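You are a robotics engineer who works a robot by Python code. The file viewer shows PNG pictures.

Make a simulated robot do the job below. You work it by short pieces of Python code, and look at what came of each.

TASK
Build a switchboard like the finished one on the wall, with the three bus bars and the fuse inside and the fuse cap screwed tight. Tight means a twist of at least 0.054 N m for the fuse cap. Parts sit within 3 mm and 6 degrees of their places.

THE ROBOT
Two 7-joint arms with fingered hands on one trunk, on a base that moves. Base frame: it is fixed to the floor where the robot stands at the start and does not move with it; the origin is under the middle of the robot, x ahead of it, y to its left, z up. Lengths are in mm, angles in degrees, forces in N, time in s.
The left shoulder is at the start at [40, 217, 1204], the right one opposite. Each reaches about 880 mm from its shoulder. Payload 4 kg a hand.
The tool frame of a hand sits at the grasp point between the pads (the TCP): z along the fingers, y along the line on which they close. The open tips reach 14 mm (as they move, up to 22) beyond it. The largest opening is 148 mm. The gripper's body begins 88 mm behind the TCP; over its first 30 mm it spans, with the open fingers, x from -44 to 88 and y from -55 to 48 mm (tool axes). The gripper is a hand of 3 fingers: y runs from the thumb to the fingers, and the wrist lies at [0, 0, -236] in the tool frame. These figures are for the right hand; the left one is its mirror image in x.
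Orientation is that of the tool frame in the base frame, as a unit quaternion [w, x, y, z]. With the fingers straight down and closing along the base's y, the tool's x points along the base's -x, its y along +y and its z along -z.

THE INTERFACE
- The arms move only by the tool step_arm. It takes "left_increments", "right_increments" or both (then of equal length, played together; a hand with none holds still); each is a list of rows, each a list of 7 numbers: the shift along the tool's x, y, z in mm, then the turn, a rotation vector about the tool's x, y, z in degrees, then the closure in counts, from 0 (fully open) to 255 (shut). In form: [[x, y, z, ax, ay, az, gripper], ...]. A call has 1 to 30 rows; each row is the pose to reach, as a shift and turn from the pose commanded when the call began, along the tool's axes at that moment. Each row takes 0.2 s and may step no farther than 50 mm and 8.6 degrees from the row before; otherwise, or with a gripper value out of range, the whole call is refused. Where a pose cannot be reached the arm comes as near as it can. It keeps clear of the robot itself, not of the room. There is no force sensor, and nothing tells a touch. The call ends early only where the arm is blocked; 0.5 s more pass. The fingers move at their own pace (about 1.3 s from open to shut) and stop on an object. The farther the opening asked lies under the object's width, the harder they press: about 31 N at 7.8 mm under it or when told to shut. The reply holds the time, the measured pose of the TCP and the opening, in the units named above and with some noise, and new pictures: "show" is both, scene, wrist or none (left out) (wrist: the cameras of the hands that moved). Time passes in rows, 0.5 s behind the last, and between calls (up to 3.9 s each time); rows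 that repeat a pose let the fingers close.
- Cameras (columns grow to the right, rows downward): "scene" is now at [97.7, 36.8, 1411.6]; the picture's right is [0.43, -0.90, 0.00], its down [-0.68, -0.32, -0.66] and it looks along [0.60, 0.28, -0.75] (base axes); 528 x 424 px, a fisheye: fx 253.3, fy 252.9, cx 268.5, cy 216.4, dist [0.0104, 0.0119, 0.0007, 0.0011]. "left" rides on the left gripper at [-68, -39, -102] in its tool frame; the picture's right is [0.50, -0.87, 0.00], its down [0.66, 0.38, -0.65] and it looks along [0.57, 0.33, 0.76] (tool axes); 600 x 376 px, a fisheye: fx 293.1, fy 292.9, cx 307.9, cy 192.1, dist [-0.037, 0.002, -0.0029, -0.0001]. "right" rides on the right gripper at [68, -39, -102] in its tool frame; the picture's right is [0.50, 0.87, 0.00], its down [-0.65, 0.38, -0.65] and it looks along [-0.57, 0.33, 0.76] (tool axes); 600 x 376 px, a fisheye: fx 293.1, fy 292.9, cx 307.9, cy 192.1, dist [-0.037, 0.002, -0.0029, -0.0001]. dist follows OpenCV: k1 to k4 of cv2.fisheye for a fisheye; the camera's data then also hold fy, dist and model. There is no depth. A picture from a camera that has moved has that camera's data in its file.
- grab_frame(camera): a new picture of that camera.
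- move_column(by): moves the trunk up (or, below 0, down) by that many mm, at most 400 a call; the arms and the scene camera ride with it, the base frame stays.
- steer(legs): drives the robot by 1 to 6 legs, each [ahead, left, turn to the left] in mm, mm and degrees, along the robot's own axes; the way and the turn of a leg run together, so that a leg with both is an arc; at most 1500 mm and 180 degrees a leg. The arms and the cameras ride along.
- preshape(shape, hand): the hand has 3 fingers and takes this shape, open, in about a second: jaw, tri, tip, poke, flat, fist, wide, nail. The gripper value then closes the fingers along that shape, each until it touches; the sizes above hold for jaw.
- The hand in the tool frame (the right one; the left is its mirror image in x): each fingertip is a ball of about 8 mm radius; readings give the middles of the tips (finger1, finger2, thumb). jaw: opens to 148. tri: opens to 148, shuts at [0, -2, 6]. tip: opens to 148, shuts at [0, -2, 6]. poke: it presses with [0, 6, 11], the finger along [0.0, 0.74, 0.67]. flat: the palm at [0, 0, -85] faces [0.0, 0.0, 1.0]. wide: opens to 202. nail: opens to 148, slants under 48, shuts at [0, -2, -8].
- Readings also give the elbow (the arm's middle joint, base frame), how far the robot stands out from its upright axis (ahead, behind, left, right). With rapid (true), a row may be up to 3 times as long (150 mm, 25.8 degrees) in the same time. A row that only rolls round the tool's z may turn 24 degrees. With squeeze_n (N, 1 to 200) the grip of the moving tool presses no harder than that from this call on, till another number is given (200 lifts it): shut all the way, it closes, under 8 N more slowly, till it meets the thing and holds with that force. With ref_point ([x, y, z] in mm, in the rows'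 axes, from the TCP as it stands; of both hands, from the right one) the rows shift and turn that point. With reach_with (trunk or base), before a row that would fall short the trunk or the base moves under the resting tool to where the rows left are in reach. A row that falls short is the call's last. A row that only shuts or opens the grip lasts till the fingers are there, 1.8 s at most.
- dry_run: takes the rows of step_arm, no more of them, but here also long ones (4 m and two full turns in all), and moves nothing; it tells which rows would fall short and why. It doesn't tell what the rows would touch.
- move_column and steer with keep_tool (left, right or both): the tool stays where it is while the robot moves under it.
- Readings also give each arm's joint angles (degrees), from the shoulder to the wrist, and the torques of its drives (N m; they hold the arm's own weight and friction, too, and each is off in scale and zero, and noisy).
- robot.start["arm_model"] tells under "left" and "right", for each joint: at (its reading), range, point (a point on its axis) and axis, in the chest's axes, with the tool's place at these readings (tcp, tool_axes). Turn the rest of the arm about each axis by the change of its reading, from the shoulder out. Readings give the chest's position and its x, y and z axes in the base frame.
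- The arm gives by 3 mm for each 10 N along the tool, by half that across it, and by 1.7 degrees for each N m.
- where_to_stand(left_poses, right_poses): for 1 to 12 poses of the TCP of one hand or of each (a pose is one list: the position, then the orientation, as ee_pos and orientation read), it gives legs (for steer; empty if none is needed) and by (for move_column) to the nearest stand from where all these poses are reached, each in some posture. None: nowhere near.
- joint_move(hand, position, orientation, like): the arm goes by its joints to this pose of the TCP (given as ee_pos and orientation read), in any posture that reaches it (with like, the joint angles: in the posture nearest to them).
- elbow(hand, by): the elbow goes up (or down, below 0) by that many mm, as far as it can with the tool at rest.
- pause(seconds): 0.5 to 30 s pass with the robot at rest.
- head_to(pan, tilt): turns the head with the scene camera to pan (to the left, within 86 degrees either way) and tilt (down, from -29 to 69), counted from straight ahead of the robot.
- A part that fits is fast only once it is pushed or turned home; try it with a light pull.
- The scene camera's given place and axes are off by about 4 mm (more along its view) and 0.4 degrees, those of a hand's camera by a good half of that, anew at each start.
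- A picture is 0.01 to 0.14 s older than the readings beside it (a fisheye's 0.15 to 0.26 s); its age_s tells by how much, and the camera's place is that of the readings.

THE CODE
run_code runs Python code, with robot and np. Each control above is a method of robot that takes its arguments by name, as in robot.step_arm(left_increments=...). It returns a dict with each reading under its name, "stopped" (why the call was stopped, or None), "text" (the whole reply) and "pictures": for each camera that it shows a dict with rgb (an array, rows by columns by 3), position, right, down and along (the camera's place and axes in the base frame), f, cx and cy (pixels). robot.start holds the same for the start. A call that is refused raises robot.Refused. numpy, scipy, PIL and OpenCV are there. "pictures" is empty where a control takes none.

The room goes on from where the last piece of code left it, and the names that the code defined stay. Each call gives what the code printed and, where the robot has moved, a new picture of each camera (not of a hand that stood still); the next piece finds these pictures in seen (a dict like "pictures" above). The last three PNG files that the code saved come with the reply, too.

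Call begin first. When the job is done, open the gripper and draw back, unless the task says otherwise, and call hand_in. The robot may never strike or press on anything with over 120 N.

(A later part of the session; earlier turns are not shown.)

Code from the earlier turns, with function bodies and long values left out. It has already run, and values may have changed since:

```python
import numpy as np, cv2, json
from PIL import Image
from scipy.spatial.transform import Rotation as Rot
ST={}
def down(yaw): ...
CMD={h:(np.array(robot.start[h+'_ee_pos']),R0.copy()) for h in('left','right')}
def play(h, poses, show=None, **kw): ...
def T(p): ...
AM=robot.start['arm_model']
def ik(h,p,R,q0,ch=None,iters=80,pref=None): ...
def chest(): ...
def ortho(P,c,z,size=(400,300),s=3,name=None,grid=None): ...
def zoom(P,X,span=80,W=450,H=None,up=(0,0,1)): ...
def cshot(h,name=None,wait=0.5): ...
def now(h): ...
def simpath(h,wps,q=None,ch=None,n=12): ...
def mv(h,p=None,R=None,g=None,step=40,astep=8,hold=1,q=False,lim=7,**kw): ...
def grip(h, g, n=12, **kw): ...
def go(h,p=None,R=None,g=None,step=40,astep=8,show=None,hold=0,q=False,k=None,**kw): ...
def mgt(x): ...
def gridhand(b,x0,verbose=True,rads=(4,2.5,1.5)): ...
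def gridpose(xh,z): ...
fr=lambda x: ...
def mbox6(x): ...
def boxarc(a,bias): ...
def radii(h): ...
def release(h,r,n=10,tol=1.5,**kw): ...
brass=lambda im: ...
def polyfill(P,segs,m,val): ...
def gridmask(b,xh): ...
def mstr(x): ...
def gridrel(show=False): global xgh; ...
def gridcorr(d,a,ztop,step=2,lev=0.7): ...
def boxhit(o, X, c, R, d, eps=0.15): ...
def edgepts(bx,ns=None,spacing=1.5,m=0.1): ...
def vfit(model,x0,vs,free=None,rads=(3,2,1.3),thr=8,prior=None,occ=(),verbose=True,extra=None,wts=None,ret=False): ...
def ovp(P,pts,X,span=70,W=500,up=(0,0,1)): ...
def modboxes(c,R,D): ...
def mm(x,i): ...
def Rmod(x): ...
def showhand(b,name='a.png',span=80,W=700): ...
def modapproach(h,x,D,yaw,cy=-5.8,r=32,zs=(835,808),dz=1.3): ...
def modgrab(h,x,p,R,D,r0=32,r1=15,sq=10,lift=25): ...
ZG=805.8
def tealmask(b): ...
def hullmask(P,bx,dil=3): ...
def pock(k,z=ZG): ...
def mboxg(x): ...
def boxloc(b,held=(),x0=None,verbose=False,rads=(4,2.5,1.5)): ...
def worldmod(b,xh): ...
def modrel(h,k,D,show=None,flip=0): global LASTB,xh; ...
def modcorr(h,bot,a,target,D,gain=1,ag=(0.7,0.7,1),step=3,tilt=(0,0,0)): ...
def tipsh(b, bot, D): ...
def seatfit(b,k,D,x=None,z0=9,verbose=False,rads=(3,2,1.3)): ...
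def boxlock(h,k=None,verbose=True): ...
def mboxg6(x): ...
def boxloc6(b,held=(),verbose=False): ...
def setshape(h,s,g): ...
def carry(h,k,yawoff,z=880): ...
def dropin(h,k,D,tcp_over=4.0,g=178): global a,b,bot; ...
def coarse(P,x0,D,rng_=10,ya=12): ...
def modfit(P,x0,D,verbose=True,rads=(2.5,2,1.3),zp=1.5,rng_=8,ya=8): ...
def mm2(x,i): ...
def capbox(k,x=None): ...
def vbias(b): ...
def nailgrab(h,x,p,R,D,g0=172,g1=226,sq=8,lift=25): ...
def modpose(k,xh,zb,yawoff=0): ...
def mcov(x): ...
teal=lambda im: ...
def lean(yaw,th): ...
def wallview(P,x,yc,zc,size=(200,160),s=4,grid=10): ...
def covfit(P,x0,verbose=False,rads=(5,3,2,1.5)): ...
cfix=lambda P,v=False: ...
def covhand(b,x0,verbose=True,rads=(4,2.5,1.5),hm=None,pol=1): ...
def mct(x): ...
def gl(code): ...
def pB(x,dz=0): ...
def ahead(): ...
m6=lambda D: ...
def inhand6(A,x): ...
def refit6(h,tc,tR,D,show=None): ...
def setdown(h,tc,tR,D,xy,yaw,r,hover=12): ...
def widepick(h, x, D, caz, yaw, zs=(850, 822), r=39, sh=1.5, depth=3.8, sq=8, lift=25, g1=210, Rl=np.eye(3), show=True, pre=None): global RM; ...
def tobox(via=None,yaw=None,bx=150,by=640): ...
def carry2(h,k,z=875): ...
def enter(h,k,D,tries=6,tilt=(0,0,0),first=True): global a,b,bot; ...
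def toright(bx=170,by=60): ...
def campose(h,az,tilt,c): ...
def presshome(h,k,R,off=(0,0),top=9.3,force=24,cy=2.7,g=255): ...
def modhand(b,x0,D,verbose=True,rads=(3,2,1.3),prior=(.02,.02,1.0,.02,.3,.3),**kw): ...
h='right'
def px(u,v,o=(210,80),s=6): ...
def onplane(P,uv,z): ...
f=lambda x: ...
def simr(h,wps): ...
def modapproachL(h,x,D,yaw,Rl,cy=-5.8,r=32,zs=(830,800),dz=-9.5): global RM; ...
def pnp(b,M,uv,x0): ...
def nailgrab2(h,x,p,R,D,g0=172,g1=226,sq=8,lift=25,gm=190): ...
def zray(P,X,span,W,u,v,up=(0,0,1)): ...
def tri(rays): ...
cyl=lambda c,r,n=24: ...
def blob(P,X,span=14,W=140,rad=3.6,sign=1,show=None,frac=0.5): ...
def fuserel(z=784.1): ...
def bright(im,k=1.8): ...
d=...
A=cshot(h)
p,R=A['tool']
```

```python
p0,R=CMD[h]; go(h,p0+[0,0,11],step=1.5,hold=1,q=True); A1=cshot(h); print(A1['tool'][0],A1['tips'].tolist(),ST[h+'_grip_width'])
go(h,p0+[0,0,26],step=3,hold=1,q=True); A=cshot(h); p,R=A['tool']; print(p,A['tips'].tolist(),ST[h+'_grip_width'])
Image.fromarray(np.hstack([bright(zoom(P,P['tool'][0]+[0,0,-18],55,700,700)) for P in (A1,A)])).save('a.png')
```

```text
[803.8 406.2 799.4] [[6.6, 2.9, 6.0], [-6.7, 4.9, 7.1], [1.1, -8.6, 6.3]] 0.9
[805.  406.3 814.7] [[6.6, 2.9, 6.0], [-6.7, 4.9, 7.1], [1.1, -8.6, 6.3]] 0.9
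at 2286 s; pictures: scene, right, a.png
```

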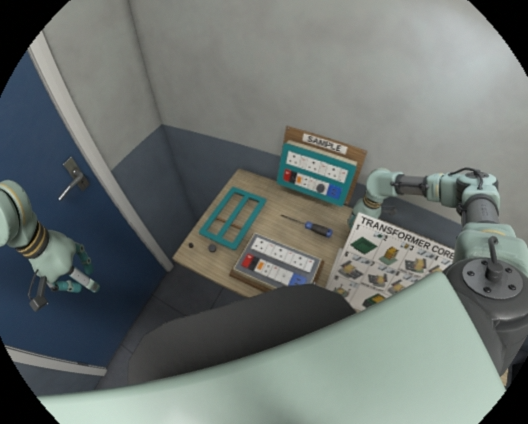

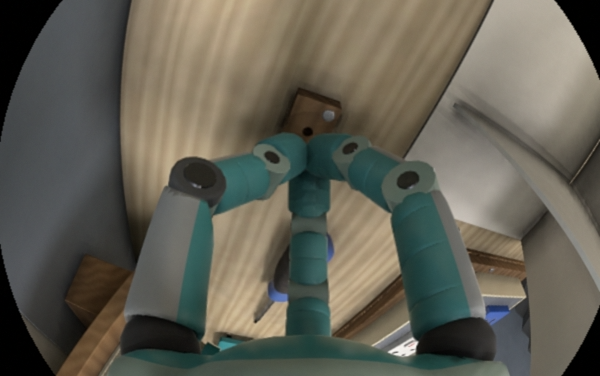

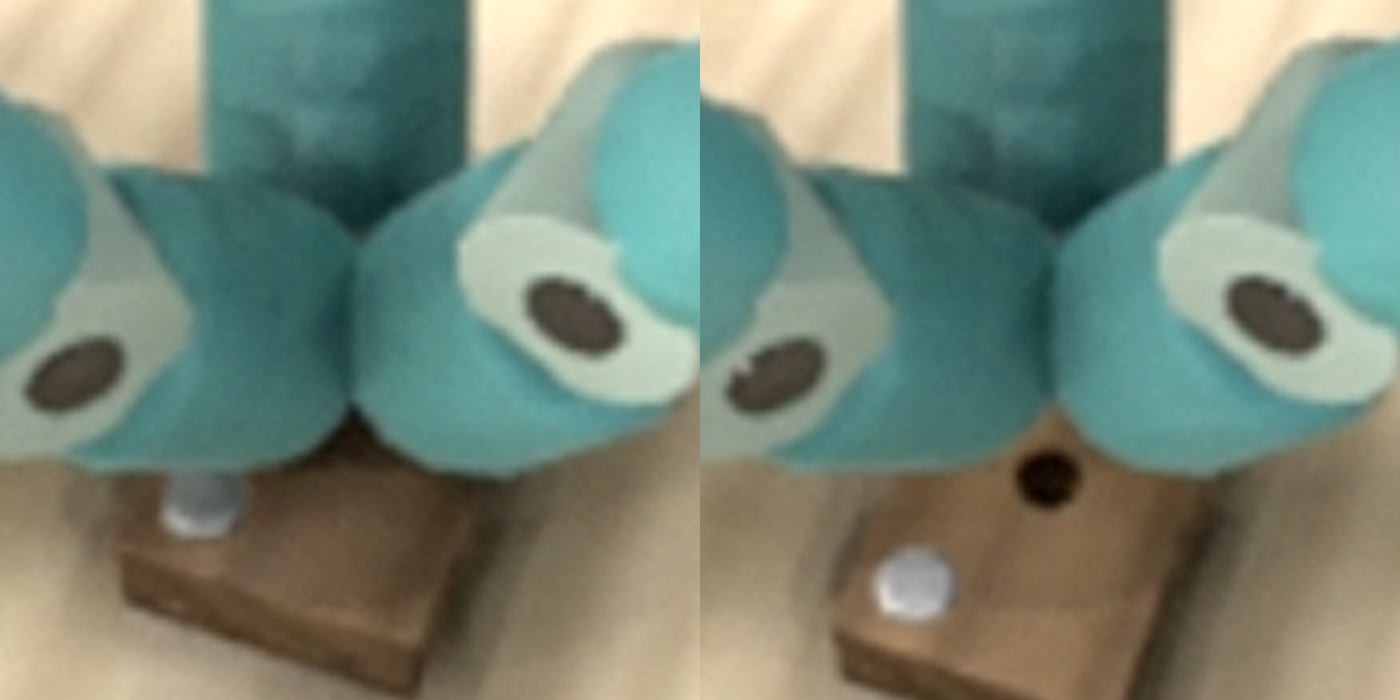

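```python
for p,R in [((805,400,900),down(96)),((803,400,1070),down(96)),((740,500,1070),down(110)),((620,620,1070),down(140)),((570,660,950),down(150)),((560,670,875),down(150))]: mv(h,p,R,step=20,astep=5,q=True)
A=cshot(h); print(A['tips'].tolist(),ST[h+'_grip_width']); Image.fromarray(bright(zoom(A,A['tool'][0]+[0,0,-14],55,700,700),1.2)).save('a.png')
print(CMD['left'],ST['left_joint angles'],chest(),ST['stands out'])
```

```text
[[6.1, 2.7, 4.7], [-6.7, 4.9, 7.1], [0.1, -9.3, 4.8]] 3.1
(array([ 222.3,  896.4, 1113.2]), array([[ 0.4,  0.9, -0. ],
       [ 0.9, -0.4, -0. ],
       [-0. ,  0. , -1. ]])) [105.6, 64.2, -106.0, 134.9, 124.5, -100.9, 30.0] (array([ 177.7,  451.9, 1336.1]), array([[ 0.7, -0.7,  0. ],
       [ 0.7,  0.7,  0. ],
       [-0. , -0. ,  1. ]])) [509.0, 276.0, 601.0, 431.0]
at 2299 s; pictures: scene, right, a.png
```

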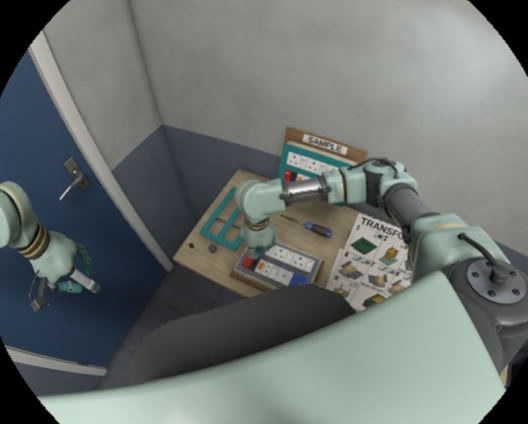

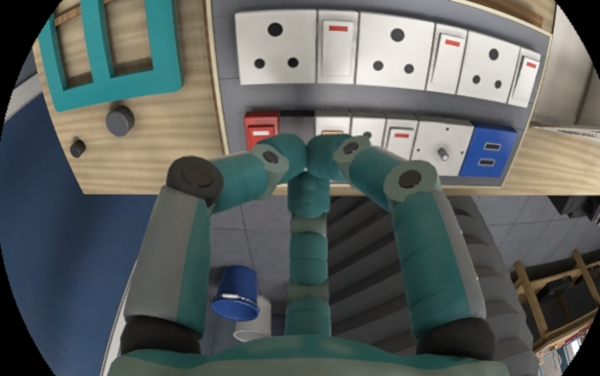

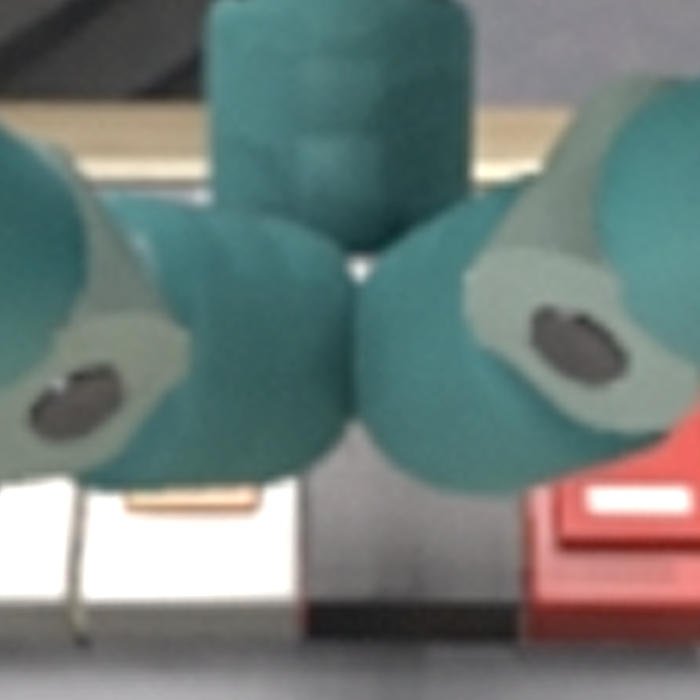

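```python
TB=pock('FH')+[0,0,14]; print(TB, T(ST['left_elbow']))
CL=np.array([-68,-39,-102.]); Lr=np.array([0.5,-0.866,0]); La=np.array([0.567,0.327,0.756]); Ld=np.cross(La,Lr)
SPH=[((0,0,0),22),((0,0,-55),66),((0,0,-110),58),((0,0,-170),56),((0,0,-236),62),(CL,28)]
def lclear(p,R):
    m=[]
    for c,r in SPH:
        w=p+R@np.array(c,float); m.append(w[2]-r-(790 if w[0]+r>430 else 700))
        dx=max(492-w[0],0,w[0]-648); dy=max(480-w[1],0,w[1]-738); m.append(np.linalg.norm([dx,dy,max(w[2]-822,0)])-r)
        m.append(np.hypot(*(w-TB)[:2])-r-(62 if w[2]+r<915 else 100)); m.append(np.hypot(w[0]-177,w[1]-444)-r-270)
    return min(m)
rs=np.random.default_rng(1); out=[]; q0=np.array(ST['left_joint angles'])
for it in range(6000):
    az=rs.uniform(95,135); el=rs.uniform(12,22); dist=rs.uniform(125,165); cam=TB+dist*np.array([np.cos(np.radians(el))*np.cos(np.radians(az)),np.cos(np.radians(el))*np.sin(np.radians(az)),np.sin(np.radians(el))])
    w=(TB-cam)/dist; u,v=rs.uniform(-42,42),rs.uniform(-27,-5); th=np.radians(np.hypot(u,v)); wl=La*np.cos(th)+(Lr*u+Ld*v)/np.hypot(u,v)*np.sin(th)
    R=Rot.from_rotvec(w*rs.uniform(-np.pi,np.pi)).as_matrix()@Rot.align_vectors([w],[wl])[0].as_matrix(); p=cam-R@CL
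    if v>-16 and abs(u)<30: continue
    m=lclear(p,R)
    if m>14: out.append((dist,m,az,el,u,v,p,R))
out.sort(key=lambda o:o[0]-0.5*o[1]); print(len(out)); good=[]
for o in out[:80]:
    q,e,elb=ik('left',o[6],o[7],q0); rg=np.array(AM['left']['range']); mg=np.minimum(q-rg[:,0],rg[:,1]-q).min()
    if e<1 and mg>10: good.append(o); print(len(good)-1,np.round(o[:6]).tolist(),o[6].round().tolist(),o[7][:,2].round(2).tolist(),q.round().astype(int).tolist(),elb.round().tolist())
    if len(good)>14: break
```

```text
[537.3 675.7 819.8] [ -47.1  980.8 1377.9]
0
at 2299 s; pictures: none, as the robot has not moved
```

```python
def search(azr,elr,dr,N=25000,mm=8,seed=1,nmax=14):
    rs=np.random.default_rng(seed); out=[]; q0=np.array(ST['left_joint angles'])
    for it in range(N):
        az=rs.uniform(*azr); el=rs.uniform(*elr); dist=rs.uniform(*dr); cam=TB+dist*np.array([np.cos(np.radians(el))*np.cos(np.radians(az)),np.cos(np.radians(el))*np.sin(np.radians(az)),np.sin(np.radians(el))])
        w=(TB-cam)/dist; u,v=rs.uniform(-44,44),rs.uniform(-29,-5); th=np.radians(np.hypot(u,v))
        if (v>-18 and abs(u)<32) or th>np.radians(47): continue
        wl=La*np.cos(th)+(Lr*u+Ld*v)/np.hypot(u,v)*np.sin(th)
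        R=Rot.from_rotvec(w*rs.uniform(-np.pi,np.pi)).as_matrix()@Rot.align_vectors([w],[wl])[0].as_matrix(); p=cam-R@CL
        m=lclear(p,R)
        if m>mm: out.append((dist,m,az,el,u,v,p,R))
    out.sort(key=lambda o:o[0]-0.7*o[1]+2*o[3]); print(len(out)); good=[]; rg=np.array(AM['left']['range'])
    for o in out[:150]:
        q,e,elb=ik('left',o[6],o[7],q0); mg=np.minimum(q-rg[:,0],rg[:,1]-q).min()
        if e<1 and mg>8: good.append(o); print(len(good)-1,np.round(o[:6]).tolist(),o[6].round().tolist(),o[7][:,2].round(2).tolist(),q.round().astype(int).tolist(),elb.round().tolist())
        if len(good)>nmax: break
    return good
good=search((85,160),(8,26),(125,200))
```

```text
0
at 2299 s; pictures: none, as the robot has not moved
```

```python
def lclear(p,R):
    m=[]
    for c,r in SPH:
        w=p+R@np.array(c,float); m.append(w[2]-r-(783 if w[0]+r>430 else 700))
        dx=max(492-w[0],0,w[0]-648); dy=max(480-w[1],0,w[1]-738); m.append(np.linalg.norm([dx,dy,max(w[2]-822,0)])-r)
        m.append(np.hypot(*(w-TB)[:2])-r-62); m.append(np.hypot(w[0]-177,w[1]-444)-r-270)
    return min(m)
good=search((85,160),(8,26),(125,190))
```

```text
42
0 [180.0, 11.0, 131.0, 9.0, -34.0, -26.0] [443.0, 689.0, 889.0] [0.7, -0.58, 0.41] [41, 12, -131, 43, -90, -113, 76] [169.0, 824.0, 1051.0]
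1 [181.0, 12.0, 138.0, 10.0, -38.0, -24.0] [530.0, 799.0, 823.0] [0.66, -0.27, -0.7] [55, 27, -102, 81, 70, -17, -22] [146.0, 921.0, 1138.0]
2 [188.0, 11.0, 128.0, 9.0, -42.0, -18.0] [450.0, 713.0, 911.0] [0.72, -0.46, 0.52] [38, 12, -125, 40, -84, -120, 88] [164.0, 815.0, 1043.0]
3 [182.0, 10.0, 144.0, 11.0, -38.0, -26.0] [522.0, 796.0, 855.0] [0.8, -0.07, -0.6] [43, 32, -89, 96, 14, -30, 16] [91.0, 905.0, 1100.0]
4 [188.0, 14.0, 117.0, 10.0, -26.0, -26.0] [565.0, 782.0, 830.0] [0.44, -0.67, -0.6] [50, 8, -73, 36, 138, -72, -91] [236.0, 847.0, 1109.0]
5 [183.0, 8.0, 116.0, 11.0, -38.0, -14.0] [572.0, 788.0, 817.0] [0.45, -0.42, -0.79] [53, 14, -86, 58, 110, -49, -76] [213.0, 877.0, 1122.0]
6 [186.0, 9.0, 127.0, 11.0, -34.0, -28.0] [552.0, 790.0, 866.0] [0.77, -0.36, -0.52] [63, 26, -116, 81, 57, 8, -38] [167.0, 934.0, 1172.0]
7 [173.0, 9.0, 105.0, 18.0, -36.0, -24.0] [593.0, 777.0, 816.0] [0.25, -0.53, -0.81] [57, -7, -78, 16, 126, -77, -84] [317.0, 794.0, 1146.0]
8 [185.0, 9.0, 130.0, 13.0, 37.0, -23.0] [418.0, 686.0, 849.0] [0.15, -0.73, -0.67] [52, 27, -93, 84, 127, -62, -153] [138.0, 916.0, 1128.0]
9 [189.0, 14.0, 116.0, 14.0, -33.0, -21.0] [566.0, 788.0, 821.0] [0.37, -0.53, -0.76] [53, 11, -81, 47, 123, -63, -77] [233.0, 863.0, 1122.0]
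10 [185.0, 18.0, 138.0, 17.0, -38.0, -26.0] [527.0, 804.0, 836.0] [0.61, -0.21, -0.77] [54, 28, -96, 86, 62, -32, -7] [142.0, 922.0, 1138.0]
11 [188.0, 17.0, 158.0, 17.0, -36.0, -26.0] [484.0, 789.0, 838.0] [0.66, -0.02, -0.75] [47, 32, -93, 102, 29, -48, 40] [97.0, 914.0, 1113.0]
12 [184.0, 9.0, 133.0, 17.0, -33.0, -21.0] [530.0, 789.0, 814.0] [0.42, -0.42, -0.8] [53, 21, -89, 68, 106, -47, -43] [180.0, 899.0, 1127.0]
13 [187.0, 15.0, 121.0, 18.0, -28.0, -28.0] [555.0, 789.0, 824.0] [0.38, -0.58, -0.72] [52, 12, -80, 47, 128, -65, -65] [224.0, 867.0, 1120.0]
14 [186.0, 15.0, 118.0, 19.0, -40.0, -24.0] [572.0, 800.0, 839.0] [0.5, -0.34, -0.8] [56, 18, -90, 68, 98, -43, -56] [200.0, 899.0, 1140.0]
at 2299 s; pictures: none, as the robot has not moved
```

```python
LV=good[10]; pl,Rl_=LV[6],LV[7]
wps=[((380,880,1020),Rl_),(pl+[-25,35,70],Rl_),(pl,Rl_)]
o=simpath('left',wps); print(o); assert max(q[0] for q in o)<2
grip('left',255)
for p,R in wps[:2]: mv('left',p,R,step=30,astep=6)
mv(h,[540,676,870],down(180),step=10,astep=5)
mv('left',pl,Rl_,step=12)
L=cshot('left'); A=cshot(h); Image.fromarray(zoom(L,A['tool'][0]+[0,0,-30],90,900,900)).save('a.png'); print(A['tips'].tolist())
```

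```text
[(0, [70, 61, -92, 120, 86, -44, -13], [-30.0, 979.0, 1268.0]), (0, [60, 37, -93, 97, 71, -39, -8], [104.0, 955.0, 1180.0]), (0, [52, 28, -93, 86, 63, -34, -9], [138.0, 918.0, 1131.0])]
left to [ 380.  880. 1020.] err [-0.3  1.5 -1. ] [ 0.2 -0.1 -0.2] w 0.0 j [70, 61, -91, 122, 85, -46, -12] t 2304.4
left to [502.1 838.7 905.7] err [ 0.7  0.3 -3.2] [ 0.1 -0.  -0.2] w 0.0 j [58, 36, -91, 98, 70, -40, -8] t 2306.4
right to [540. 676. 870.] err [ 1.7 -0.2  1.9] [-0.4 -0.1 -0.2] w 2.4 j [60, 27, -92, 102, 90, -97, -118] t 2308.3
left to [527.1 803.7 835.7] err [-0.6  0.4  0.2] [ 0.1 -0.  -0.2] w 0.0 j [51, 28, -91, 88, 62, -36, -9] t 2310.3
[[6.1, 2.7, 4.7], [-7.4, 4.2, 5.9], [-0.3, -9.2, 5.6]]
at 2311 s; pictures: scene, right, left, a.png
```

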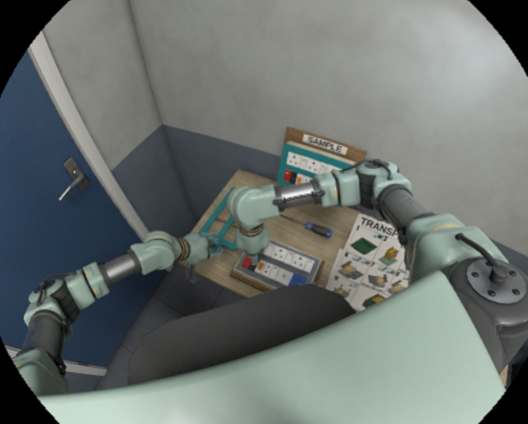

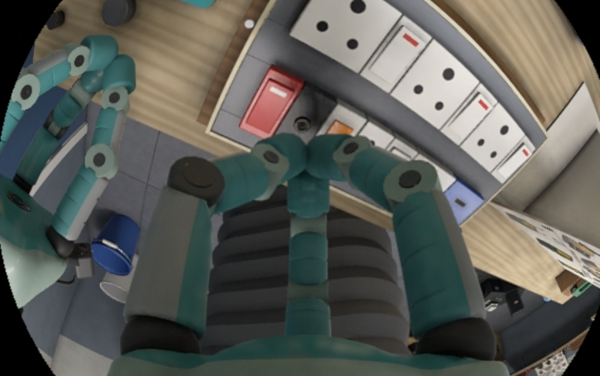

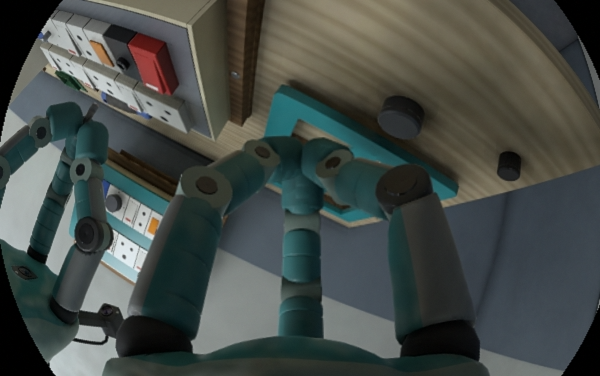

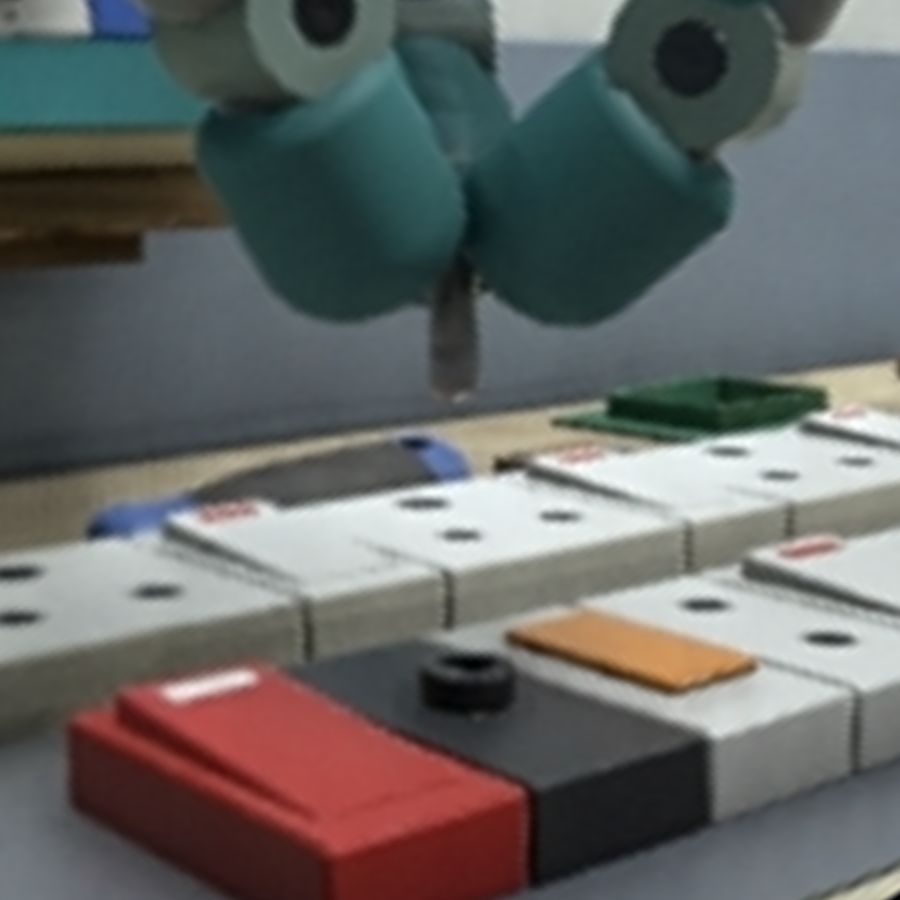

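```python
def both(span=36,W=720,dz=8,k=1.5,name='a.png',marks=None):
    L=cshot('left'); A=cshot('right',wait=0); XL=TB+[0,0,dz]
    def tick(im):
        im=im.copy()
        for u in range(0,W,20):
            for yy in (0,W-1): cv2.line(im,(u,yy),(u,yy+(1 if yy==0 else -1)*(14 if u%100==0 else 6)),(255,255,0),1)
            for xx in (0,W-1): cv2.line(im,(xx,u),(xx+(1 if xx==0 else -1)*(14 if u%100==0 else 6),u),(255,255,0),1)
        return im
    Image.fromarray(np.hstack([tick(bright(zoom(L,XL,span,W,W),k)),tick(bright(zoom(A,TB,span,W,W),k))])).save(name)
    print('tool',A['tool'][0].round(2),'err',(A['tool'][0]-CMD['right'][0]).round(1),A['tips'].tolist()); return L,A
mv(h,[537,676.5,858],down(108),step=6,astep=5)
L1,A1=both()
```

```text
right to [537.  676.5 858. ] err [2.5 1.8 0.8] [-0.1  0.1 -0.3] w 2.4 j [58, 27, -91, 101, 88, -97, -46] t 2314.6
tool [539.5 678.2 858.8] err [2.5 1.7 0.8] [[6.1, 2.7, 4.7], [-7.4, 4.2, 5.9], [-0.3, -9.2, 5.6]]
at 2315 s; pictures: scene, right, a.png
```

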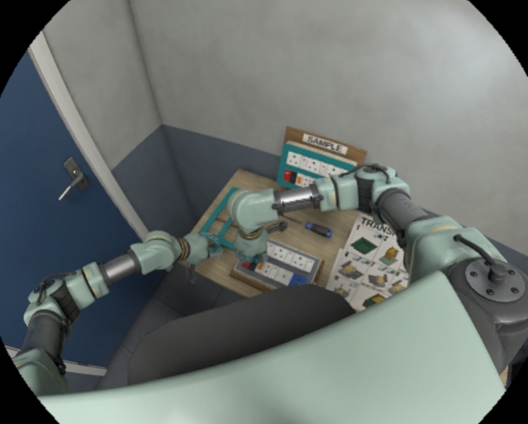

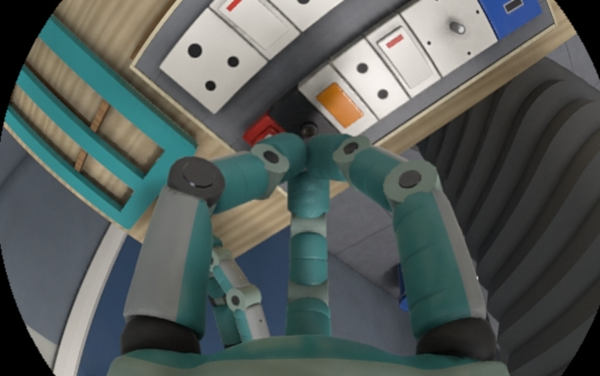

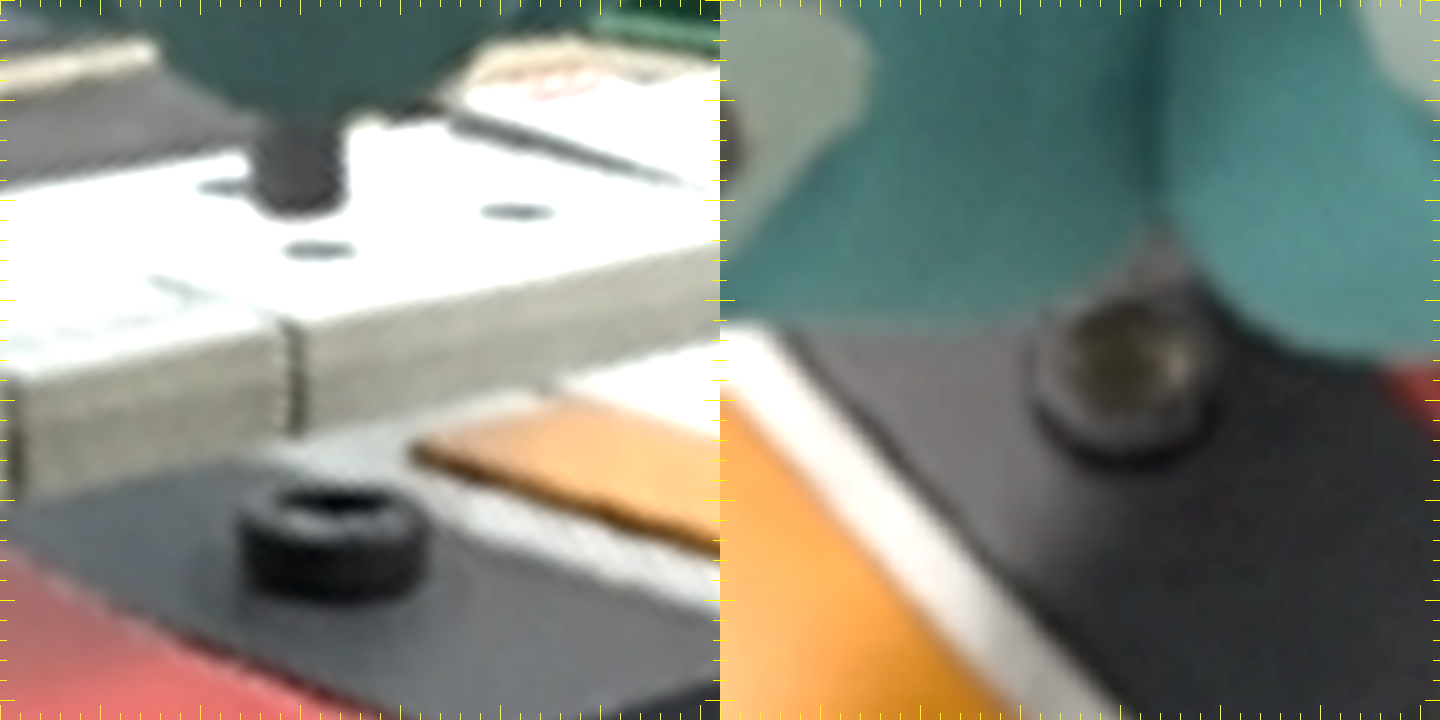

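```python
LAT=np.array([0.5,0.866,0])
def tubetool(A,u,v,span=36,W=720,z=TB[2]):
    o,w=zray(A,TB,span,W,u,v); X=o+w*(z-o[2])/w[2]; p,R=A['tool']; return X,R.T@(X-p)
X,t=tubetool(A1,404,368); print(X,t,'lat',t@LAT,'lat dir',A1['tool'][1]@LAT)
def lateralL(L,uf,vf,ut,vt,span=36,W=720,dz=8):
    o,w1=zray(L,TB+[0,0,dz],span,W,uf,vf); o,w2=zray(L,TB+[0,0,dz],span,W,ut,vt); rr=np.hypot(*(TB-o)[:2]); return w1*rr/np.hypot(*w1[:2])-w2*rr/np.hypot(*w2[:2])
dl=lateralL(L1,297.5,203,334.5,505); print('fuse-tube',dl)
p,R=A1['tool']; fz=R.T@(X+dl-p); print('fuse bottom in tool',fz,'lat',fz@LAT); FLAT=fz@LAT
mv(h,[536,675,858],down(198),step=6,astep=5)
L2,A2=both()
```

```text
[539.1 677.1 819.8] [ 0.9  0.6 39. ] lat 0.9904358892445445 lat dir [-0.7 -0.7  0. ]
fuse-tube [ 1.2  1.4 15.6]
fuse bottom in tool [-0.  -0.9 23.4] lat -0.7754289706543941
right to [536. 675. 858.] err [0.9 0.8 0.9] [-0.3  0.   0.1] w 2.4 j [59, 27, -92, 101, 88, -96, -137] t 2319.4
tool [536.4 675.5 858.6] err [0.4 0.5 0.6] [[6.1, 2.7, 4.7], [-7.4, 4.2, 5.9], [-0.3, -9.2, 5.6]]
at 2320 s; pictures: scene, right, a.png
```

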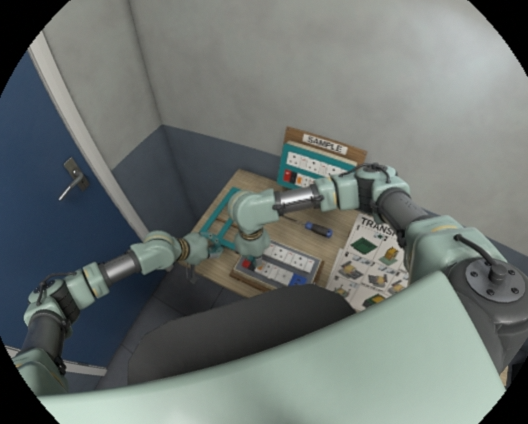

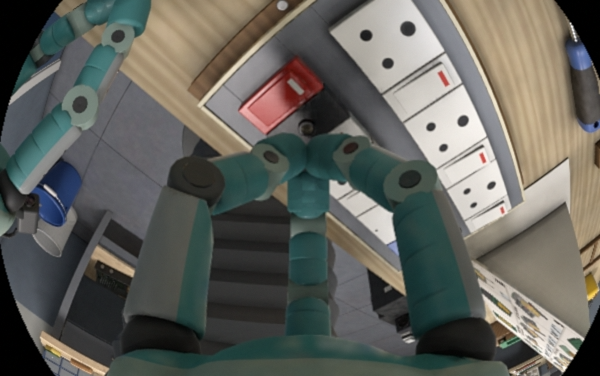

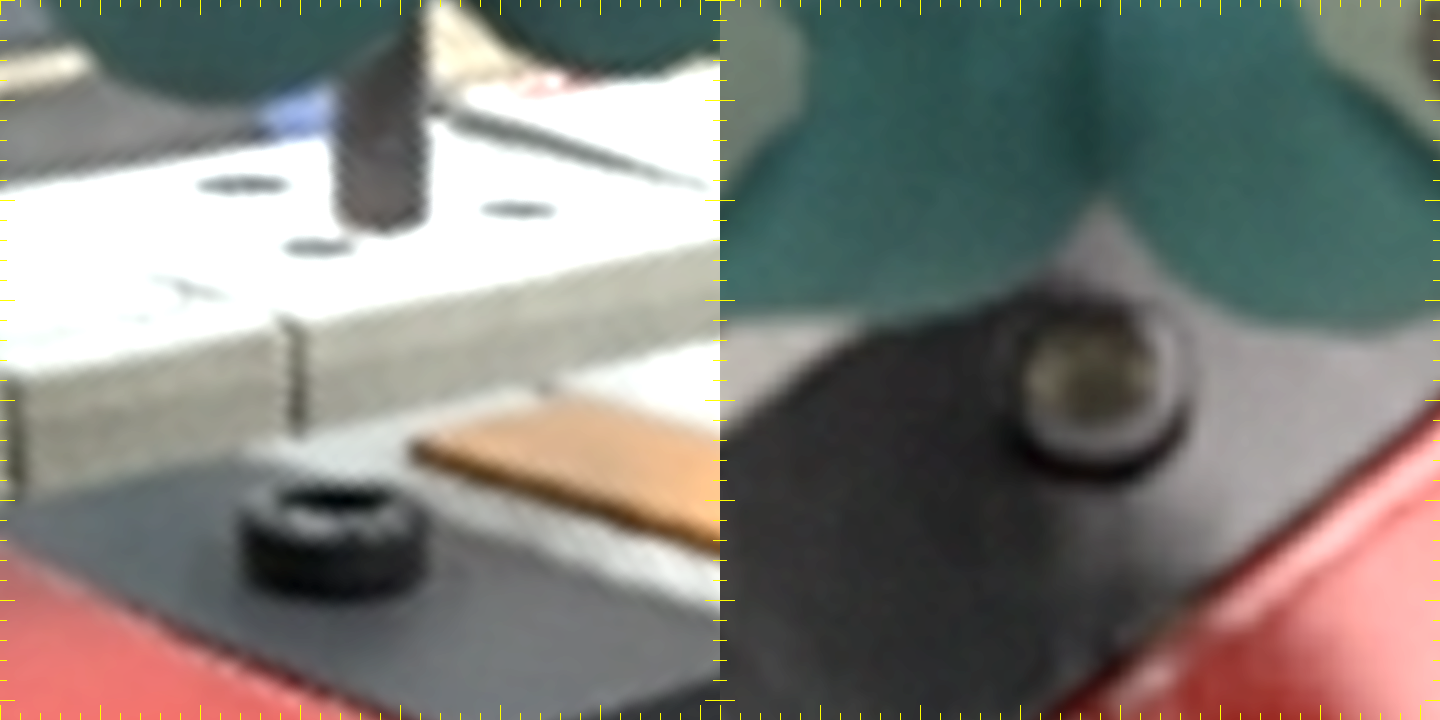

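```python
XT2,t=tubetool(A2,374,378); print('tube',XT2,'lat',t@LAT)
def regshift(Aref,A,z=ZG+9.9,size=(110,110),s=3):
    c=TB[:2]+[15,5]; ims=[];ms=[]
    for P in (Aref,A):
        ims.append(cv2.GaussianBlur(np.sqrt(ortho(P,c,z,size,s).astype(np.float32)[...,1]+5),(0,0),1.5))
        Q=dict(P); m=cv2.dilate(tealmask(P).astype(np.uint8),np.ones((7,7),np.uint8)); m[135:]=1; Q['rgb']=np.dstack([255*(1-m)]*3).astype(np.uint8); ms.append(ortho(Q,c,z,size,s)[...,0]>250)
    G=[np.hypot(cv2.Sobel(i,cv2.CV_32F,1,0),cv2.Sobel(i,cv2.CV_32F,0,1)) for i in ims]; m=cv2.erode((ms[0]&ms[1]).astype(np.uint8),np.ones((13,13),np.uint8))
    W=np.eye(2,3,dtype=np.float32)
    for sg in (4,1):
        cc,W=cv2.findTransformECC(cv2.GaussianBlur(G[0],(0,0),sg),cv2.GaussianBlur(G[1],(0,0),sg),W,cv2.MOTION_TRANSLATION,(3,80,1e-5),m,1)
    return np.array([-W[1,2]/s,-W[0,2]/s,0]),cc,int(m.sum())
def rlat(A):
    d,cc,n=regshift(A2,A); X=XT2+d; p,R=A['tool']; e=FLAT-(R.T@(X-p))@LAT; print('reg',d.round(2),round(cc,2),n,'fuse-tube lateral (right cam) %.2f'%e,'gap %.1f'%(p[2]-23.4-TB[2])); return e,R@LAT
e,u=rlat(A2); dl=lateralL(L2,382.5,220,334.5,505); UL=np.array([np.cos(np.radians(228)),np.sin(np.radians(228)),0]); print(dl,dl@UL,u)
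go(h,CMD[h][0]-e*u-(dl@UL)*UL+[0,0,-10],step=2.5,hold=1,q=True)
L3,A3=both(dz=4,k=1.25); e,u=rlat(A3)
```

```text
tube [537.5 676.9 819.8] lat -0.24946217742403978
reg [-0.  0.  0.] 1.0 67735 fuse-tube lateral (right cam) -0.53 gap 15.4
[-1.6 -1.8 14.7] 2.4017330589945947 [ 0.7 -0.7  0. ]
tool [540.2 678.1 847.5] err [ 2.2  1.7 -0.5] [[6.1, 2.7, 4.7], [-7.4, 4.2, 5.9], [-0.3, -9.2, 5.6]]
reg [1.4 1.5 0. ] 0.92 54260 fuse-tube lateral (right cam) 0.43 gap 4.3
at 2322 s; pictures: scene, right, a.png
```

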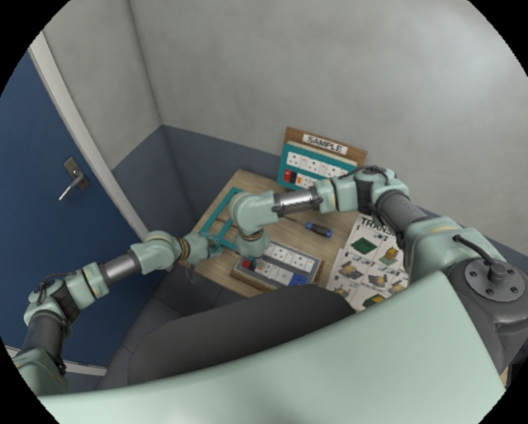

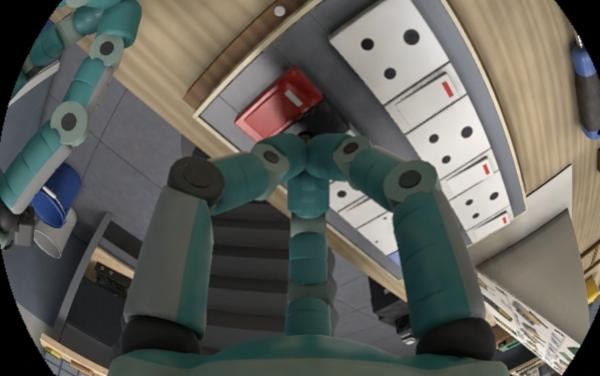

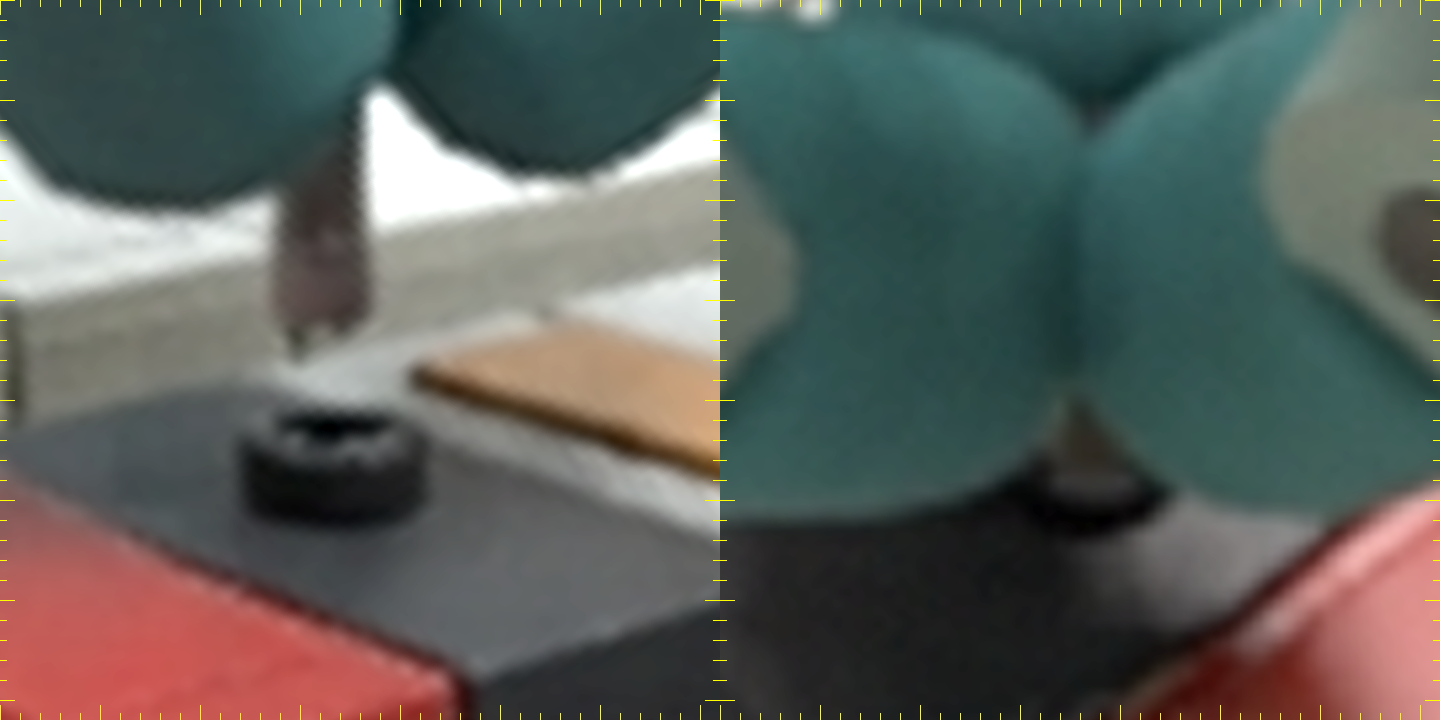

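```python
go(h,CMD[h][0]-0.4*u+0.5*UL+[0,0,-3.5],step=1.2,hold=1,q=True)
L3,A3=both(dz=4,k=1.5); e,u=rlat(A3)
```

```text
tool [539.2 678.  845.2] err [1.8 1.7 0.7] [[6.1, 2.7, 4.7], [-7.4, 4.2, 5.9], [-0.3, -9.2, 5.6]]
reg [1.3 1.3 0. ] 0.96 53401 fuse-tube lateral (right cam) -0.34 gap 2.0
at 2324 s; pictures: scene, right, a.png
```

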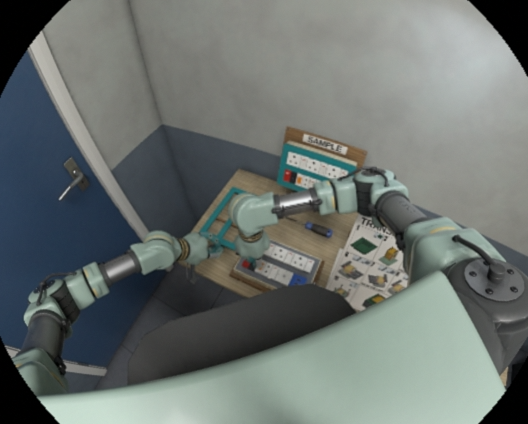

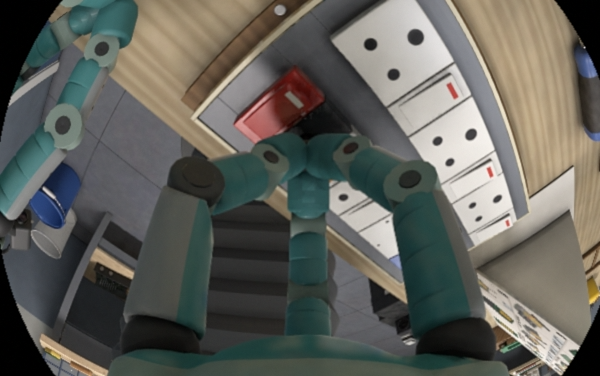

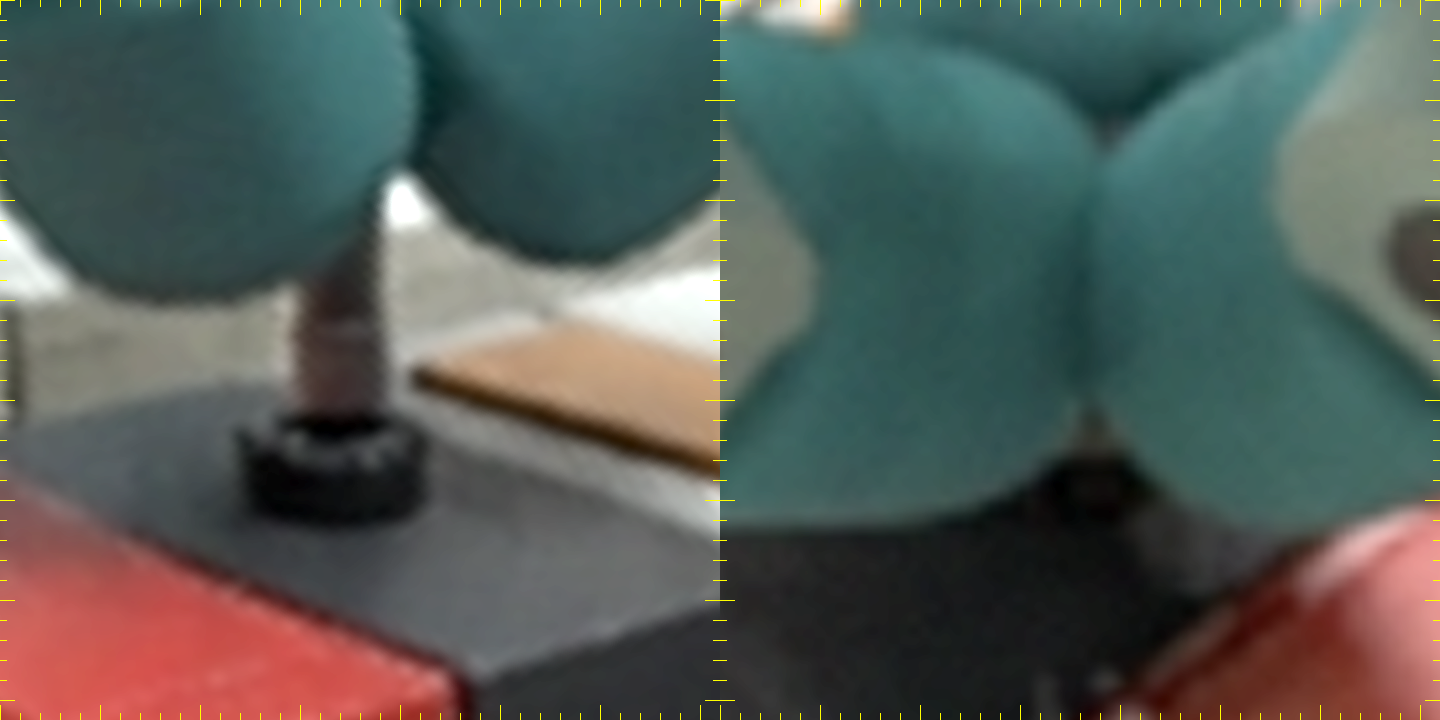

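```python
go(h,CMD[h][0]+0.22*u-0.25*UL+[0,0,-3.5],step=0.9,hold=1,q=True)
L3,A3=both(dz=4,k=1.9); e,u=rlat(A3)
```

```text
tool [539.3 679.  840. ] err [ 1.6  2.6 -1. ] [[6.1, 2.7, 4.7], [-7.4, 4.2, 5.9], [-0.3, -9.2, 5.6]]
reg [0.8 2.  0. ] 0.93 48283 fuse-tube lateral (right cam) -0.05 gap -3.2
at 2325 s; pictures: scene, right, a.png
```

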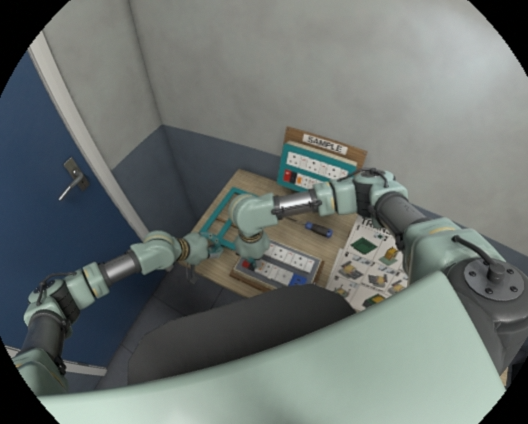

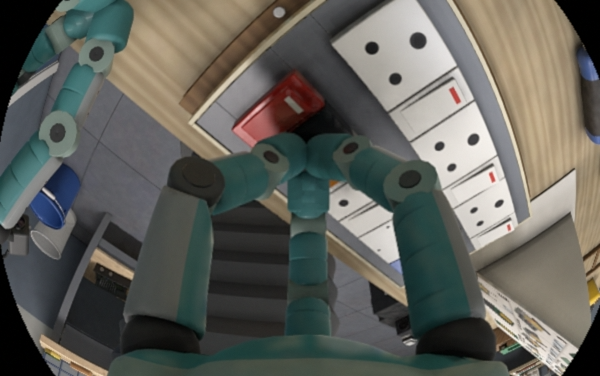

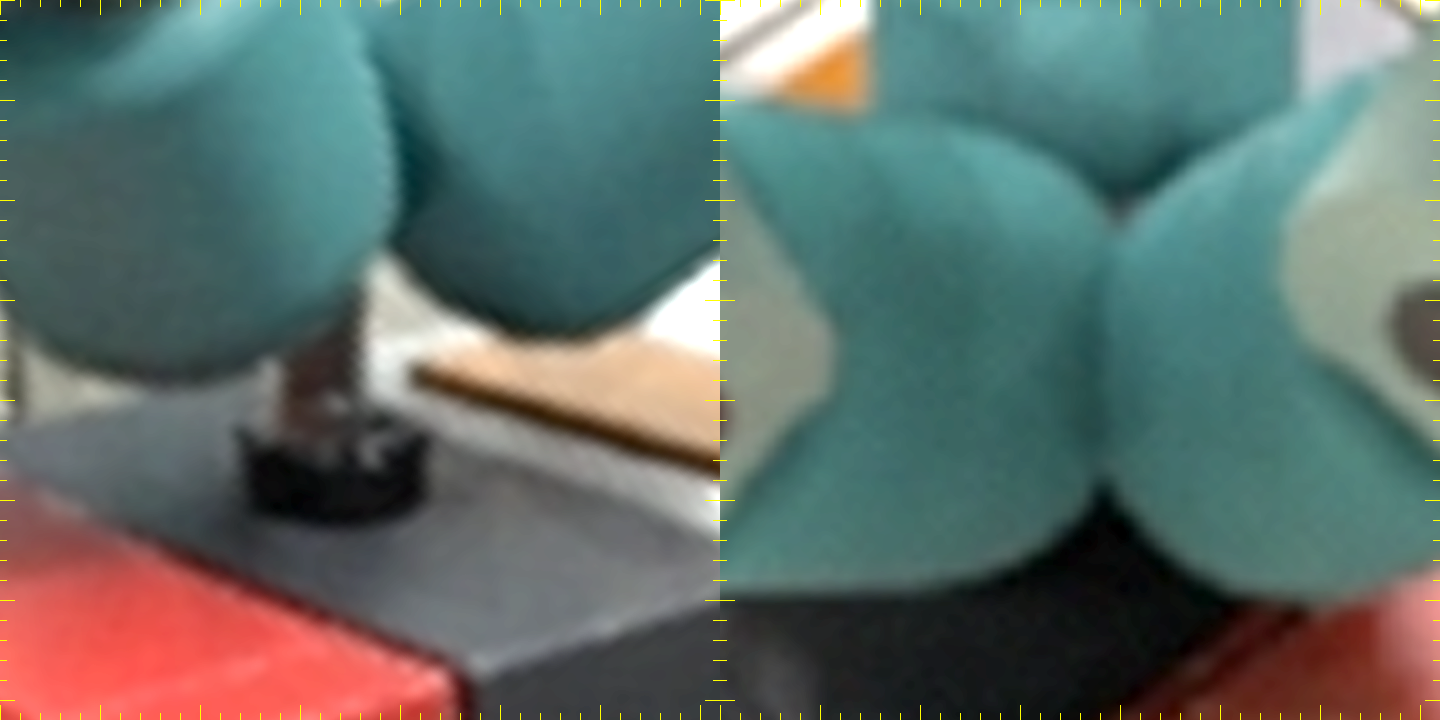

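```python
go(h,CMD[h][0]+0.4*UL+[0,0,-4.3],step=0.9,hold=1,q=True)
L3,A3=both(dz=4,k=1.9); e,u=rlat(A3)
```

```text
tool [537.8 678.3 836.1] err [ 0.4  2.2 -0.6] [[6.1, 2.7, 4.7], [-7.4, 4.2, 5.9], [-0.3, -9.2, 5.6]]
reg [0.1 2.  0. ] 0.91 47096 fuse-tube lateral (right cam) -0.19 gap -7.1
at 2327 s; pictures: scene, right, a.png
```

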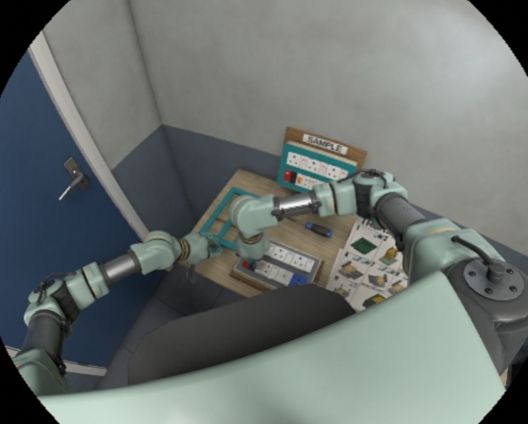

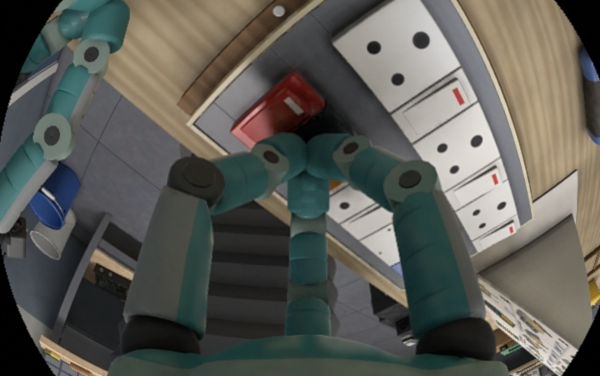

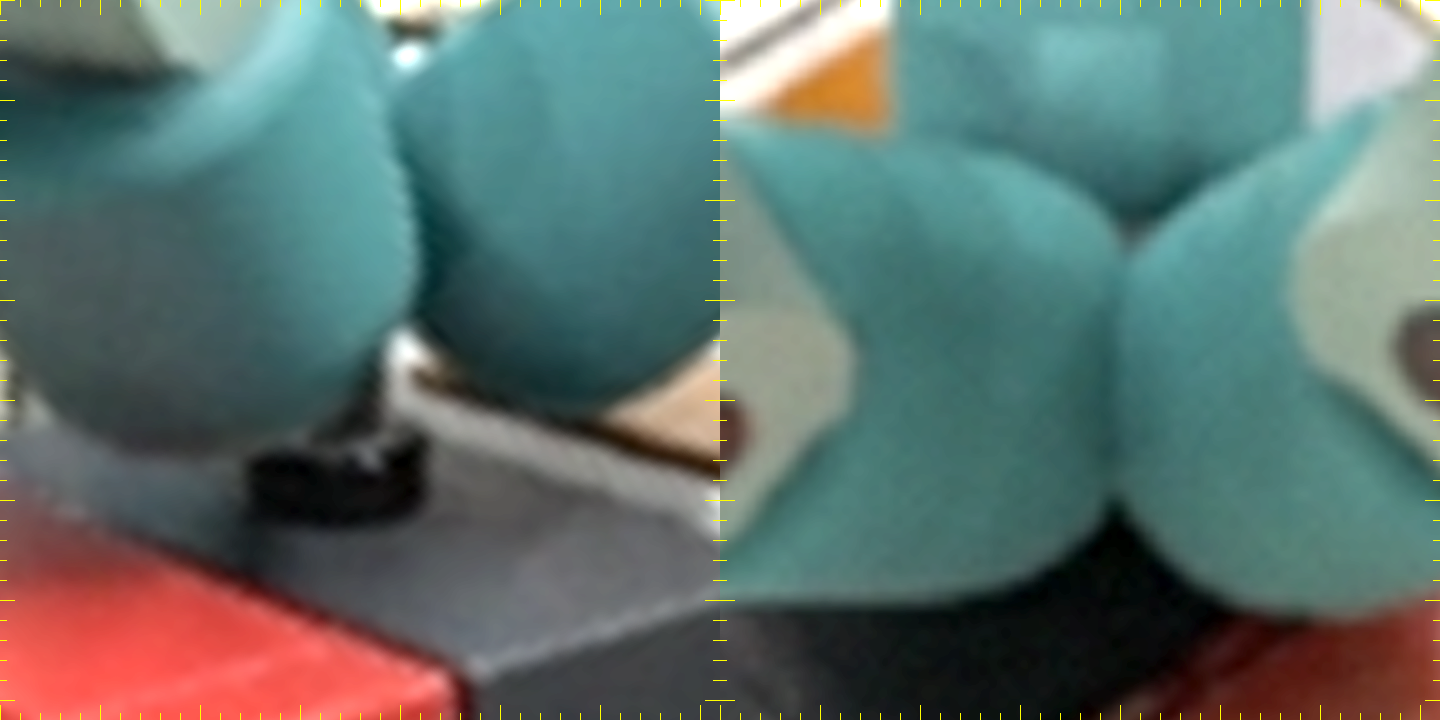

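```python
print(release(h,18)); p0,R=CMD[h]; mv(h,p0+[0,0,6],step=2,q=True); mv(h,p0+[0,0,22],step=6,q=True)
L3,A3=both(dz=4,k=1.5)
```

```text
release [17.1 17.4 17.9] 0
True
tool [538.5 677.7 859.6] err [1.  1.7 0.9] [[15.1, 8.1, 5.3], [-14.7, 9.4, 6.0], [0.1, -17.9, 6.2]]
at 2331 s; pictures: scene, right, a.png
```

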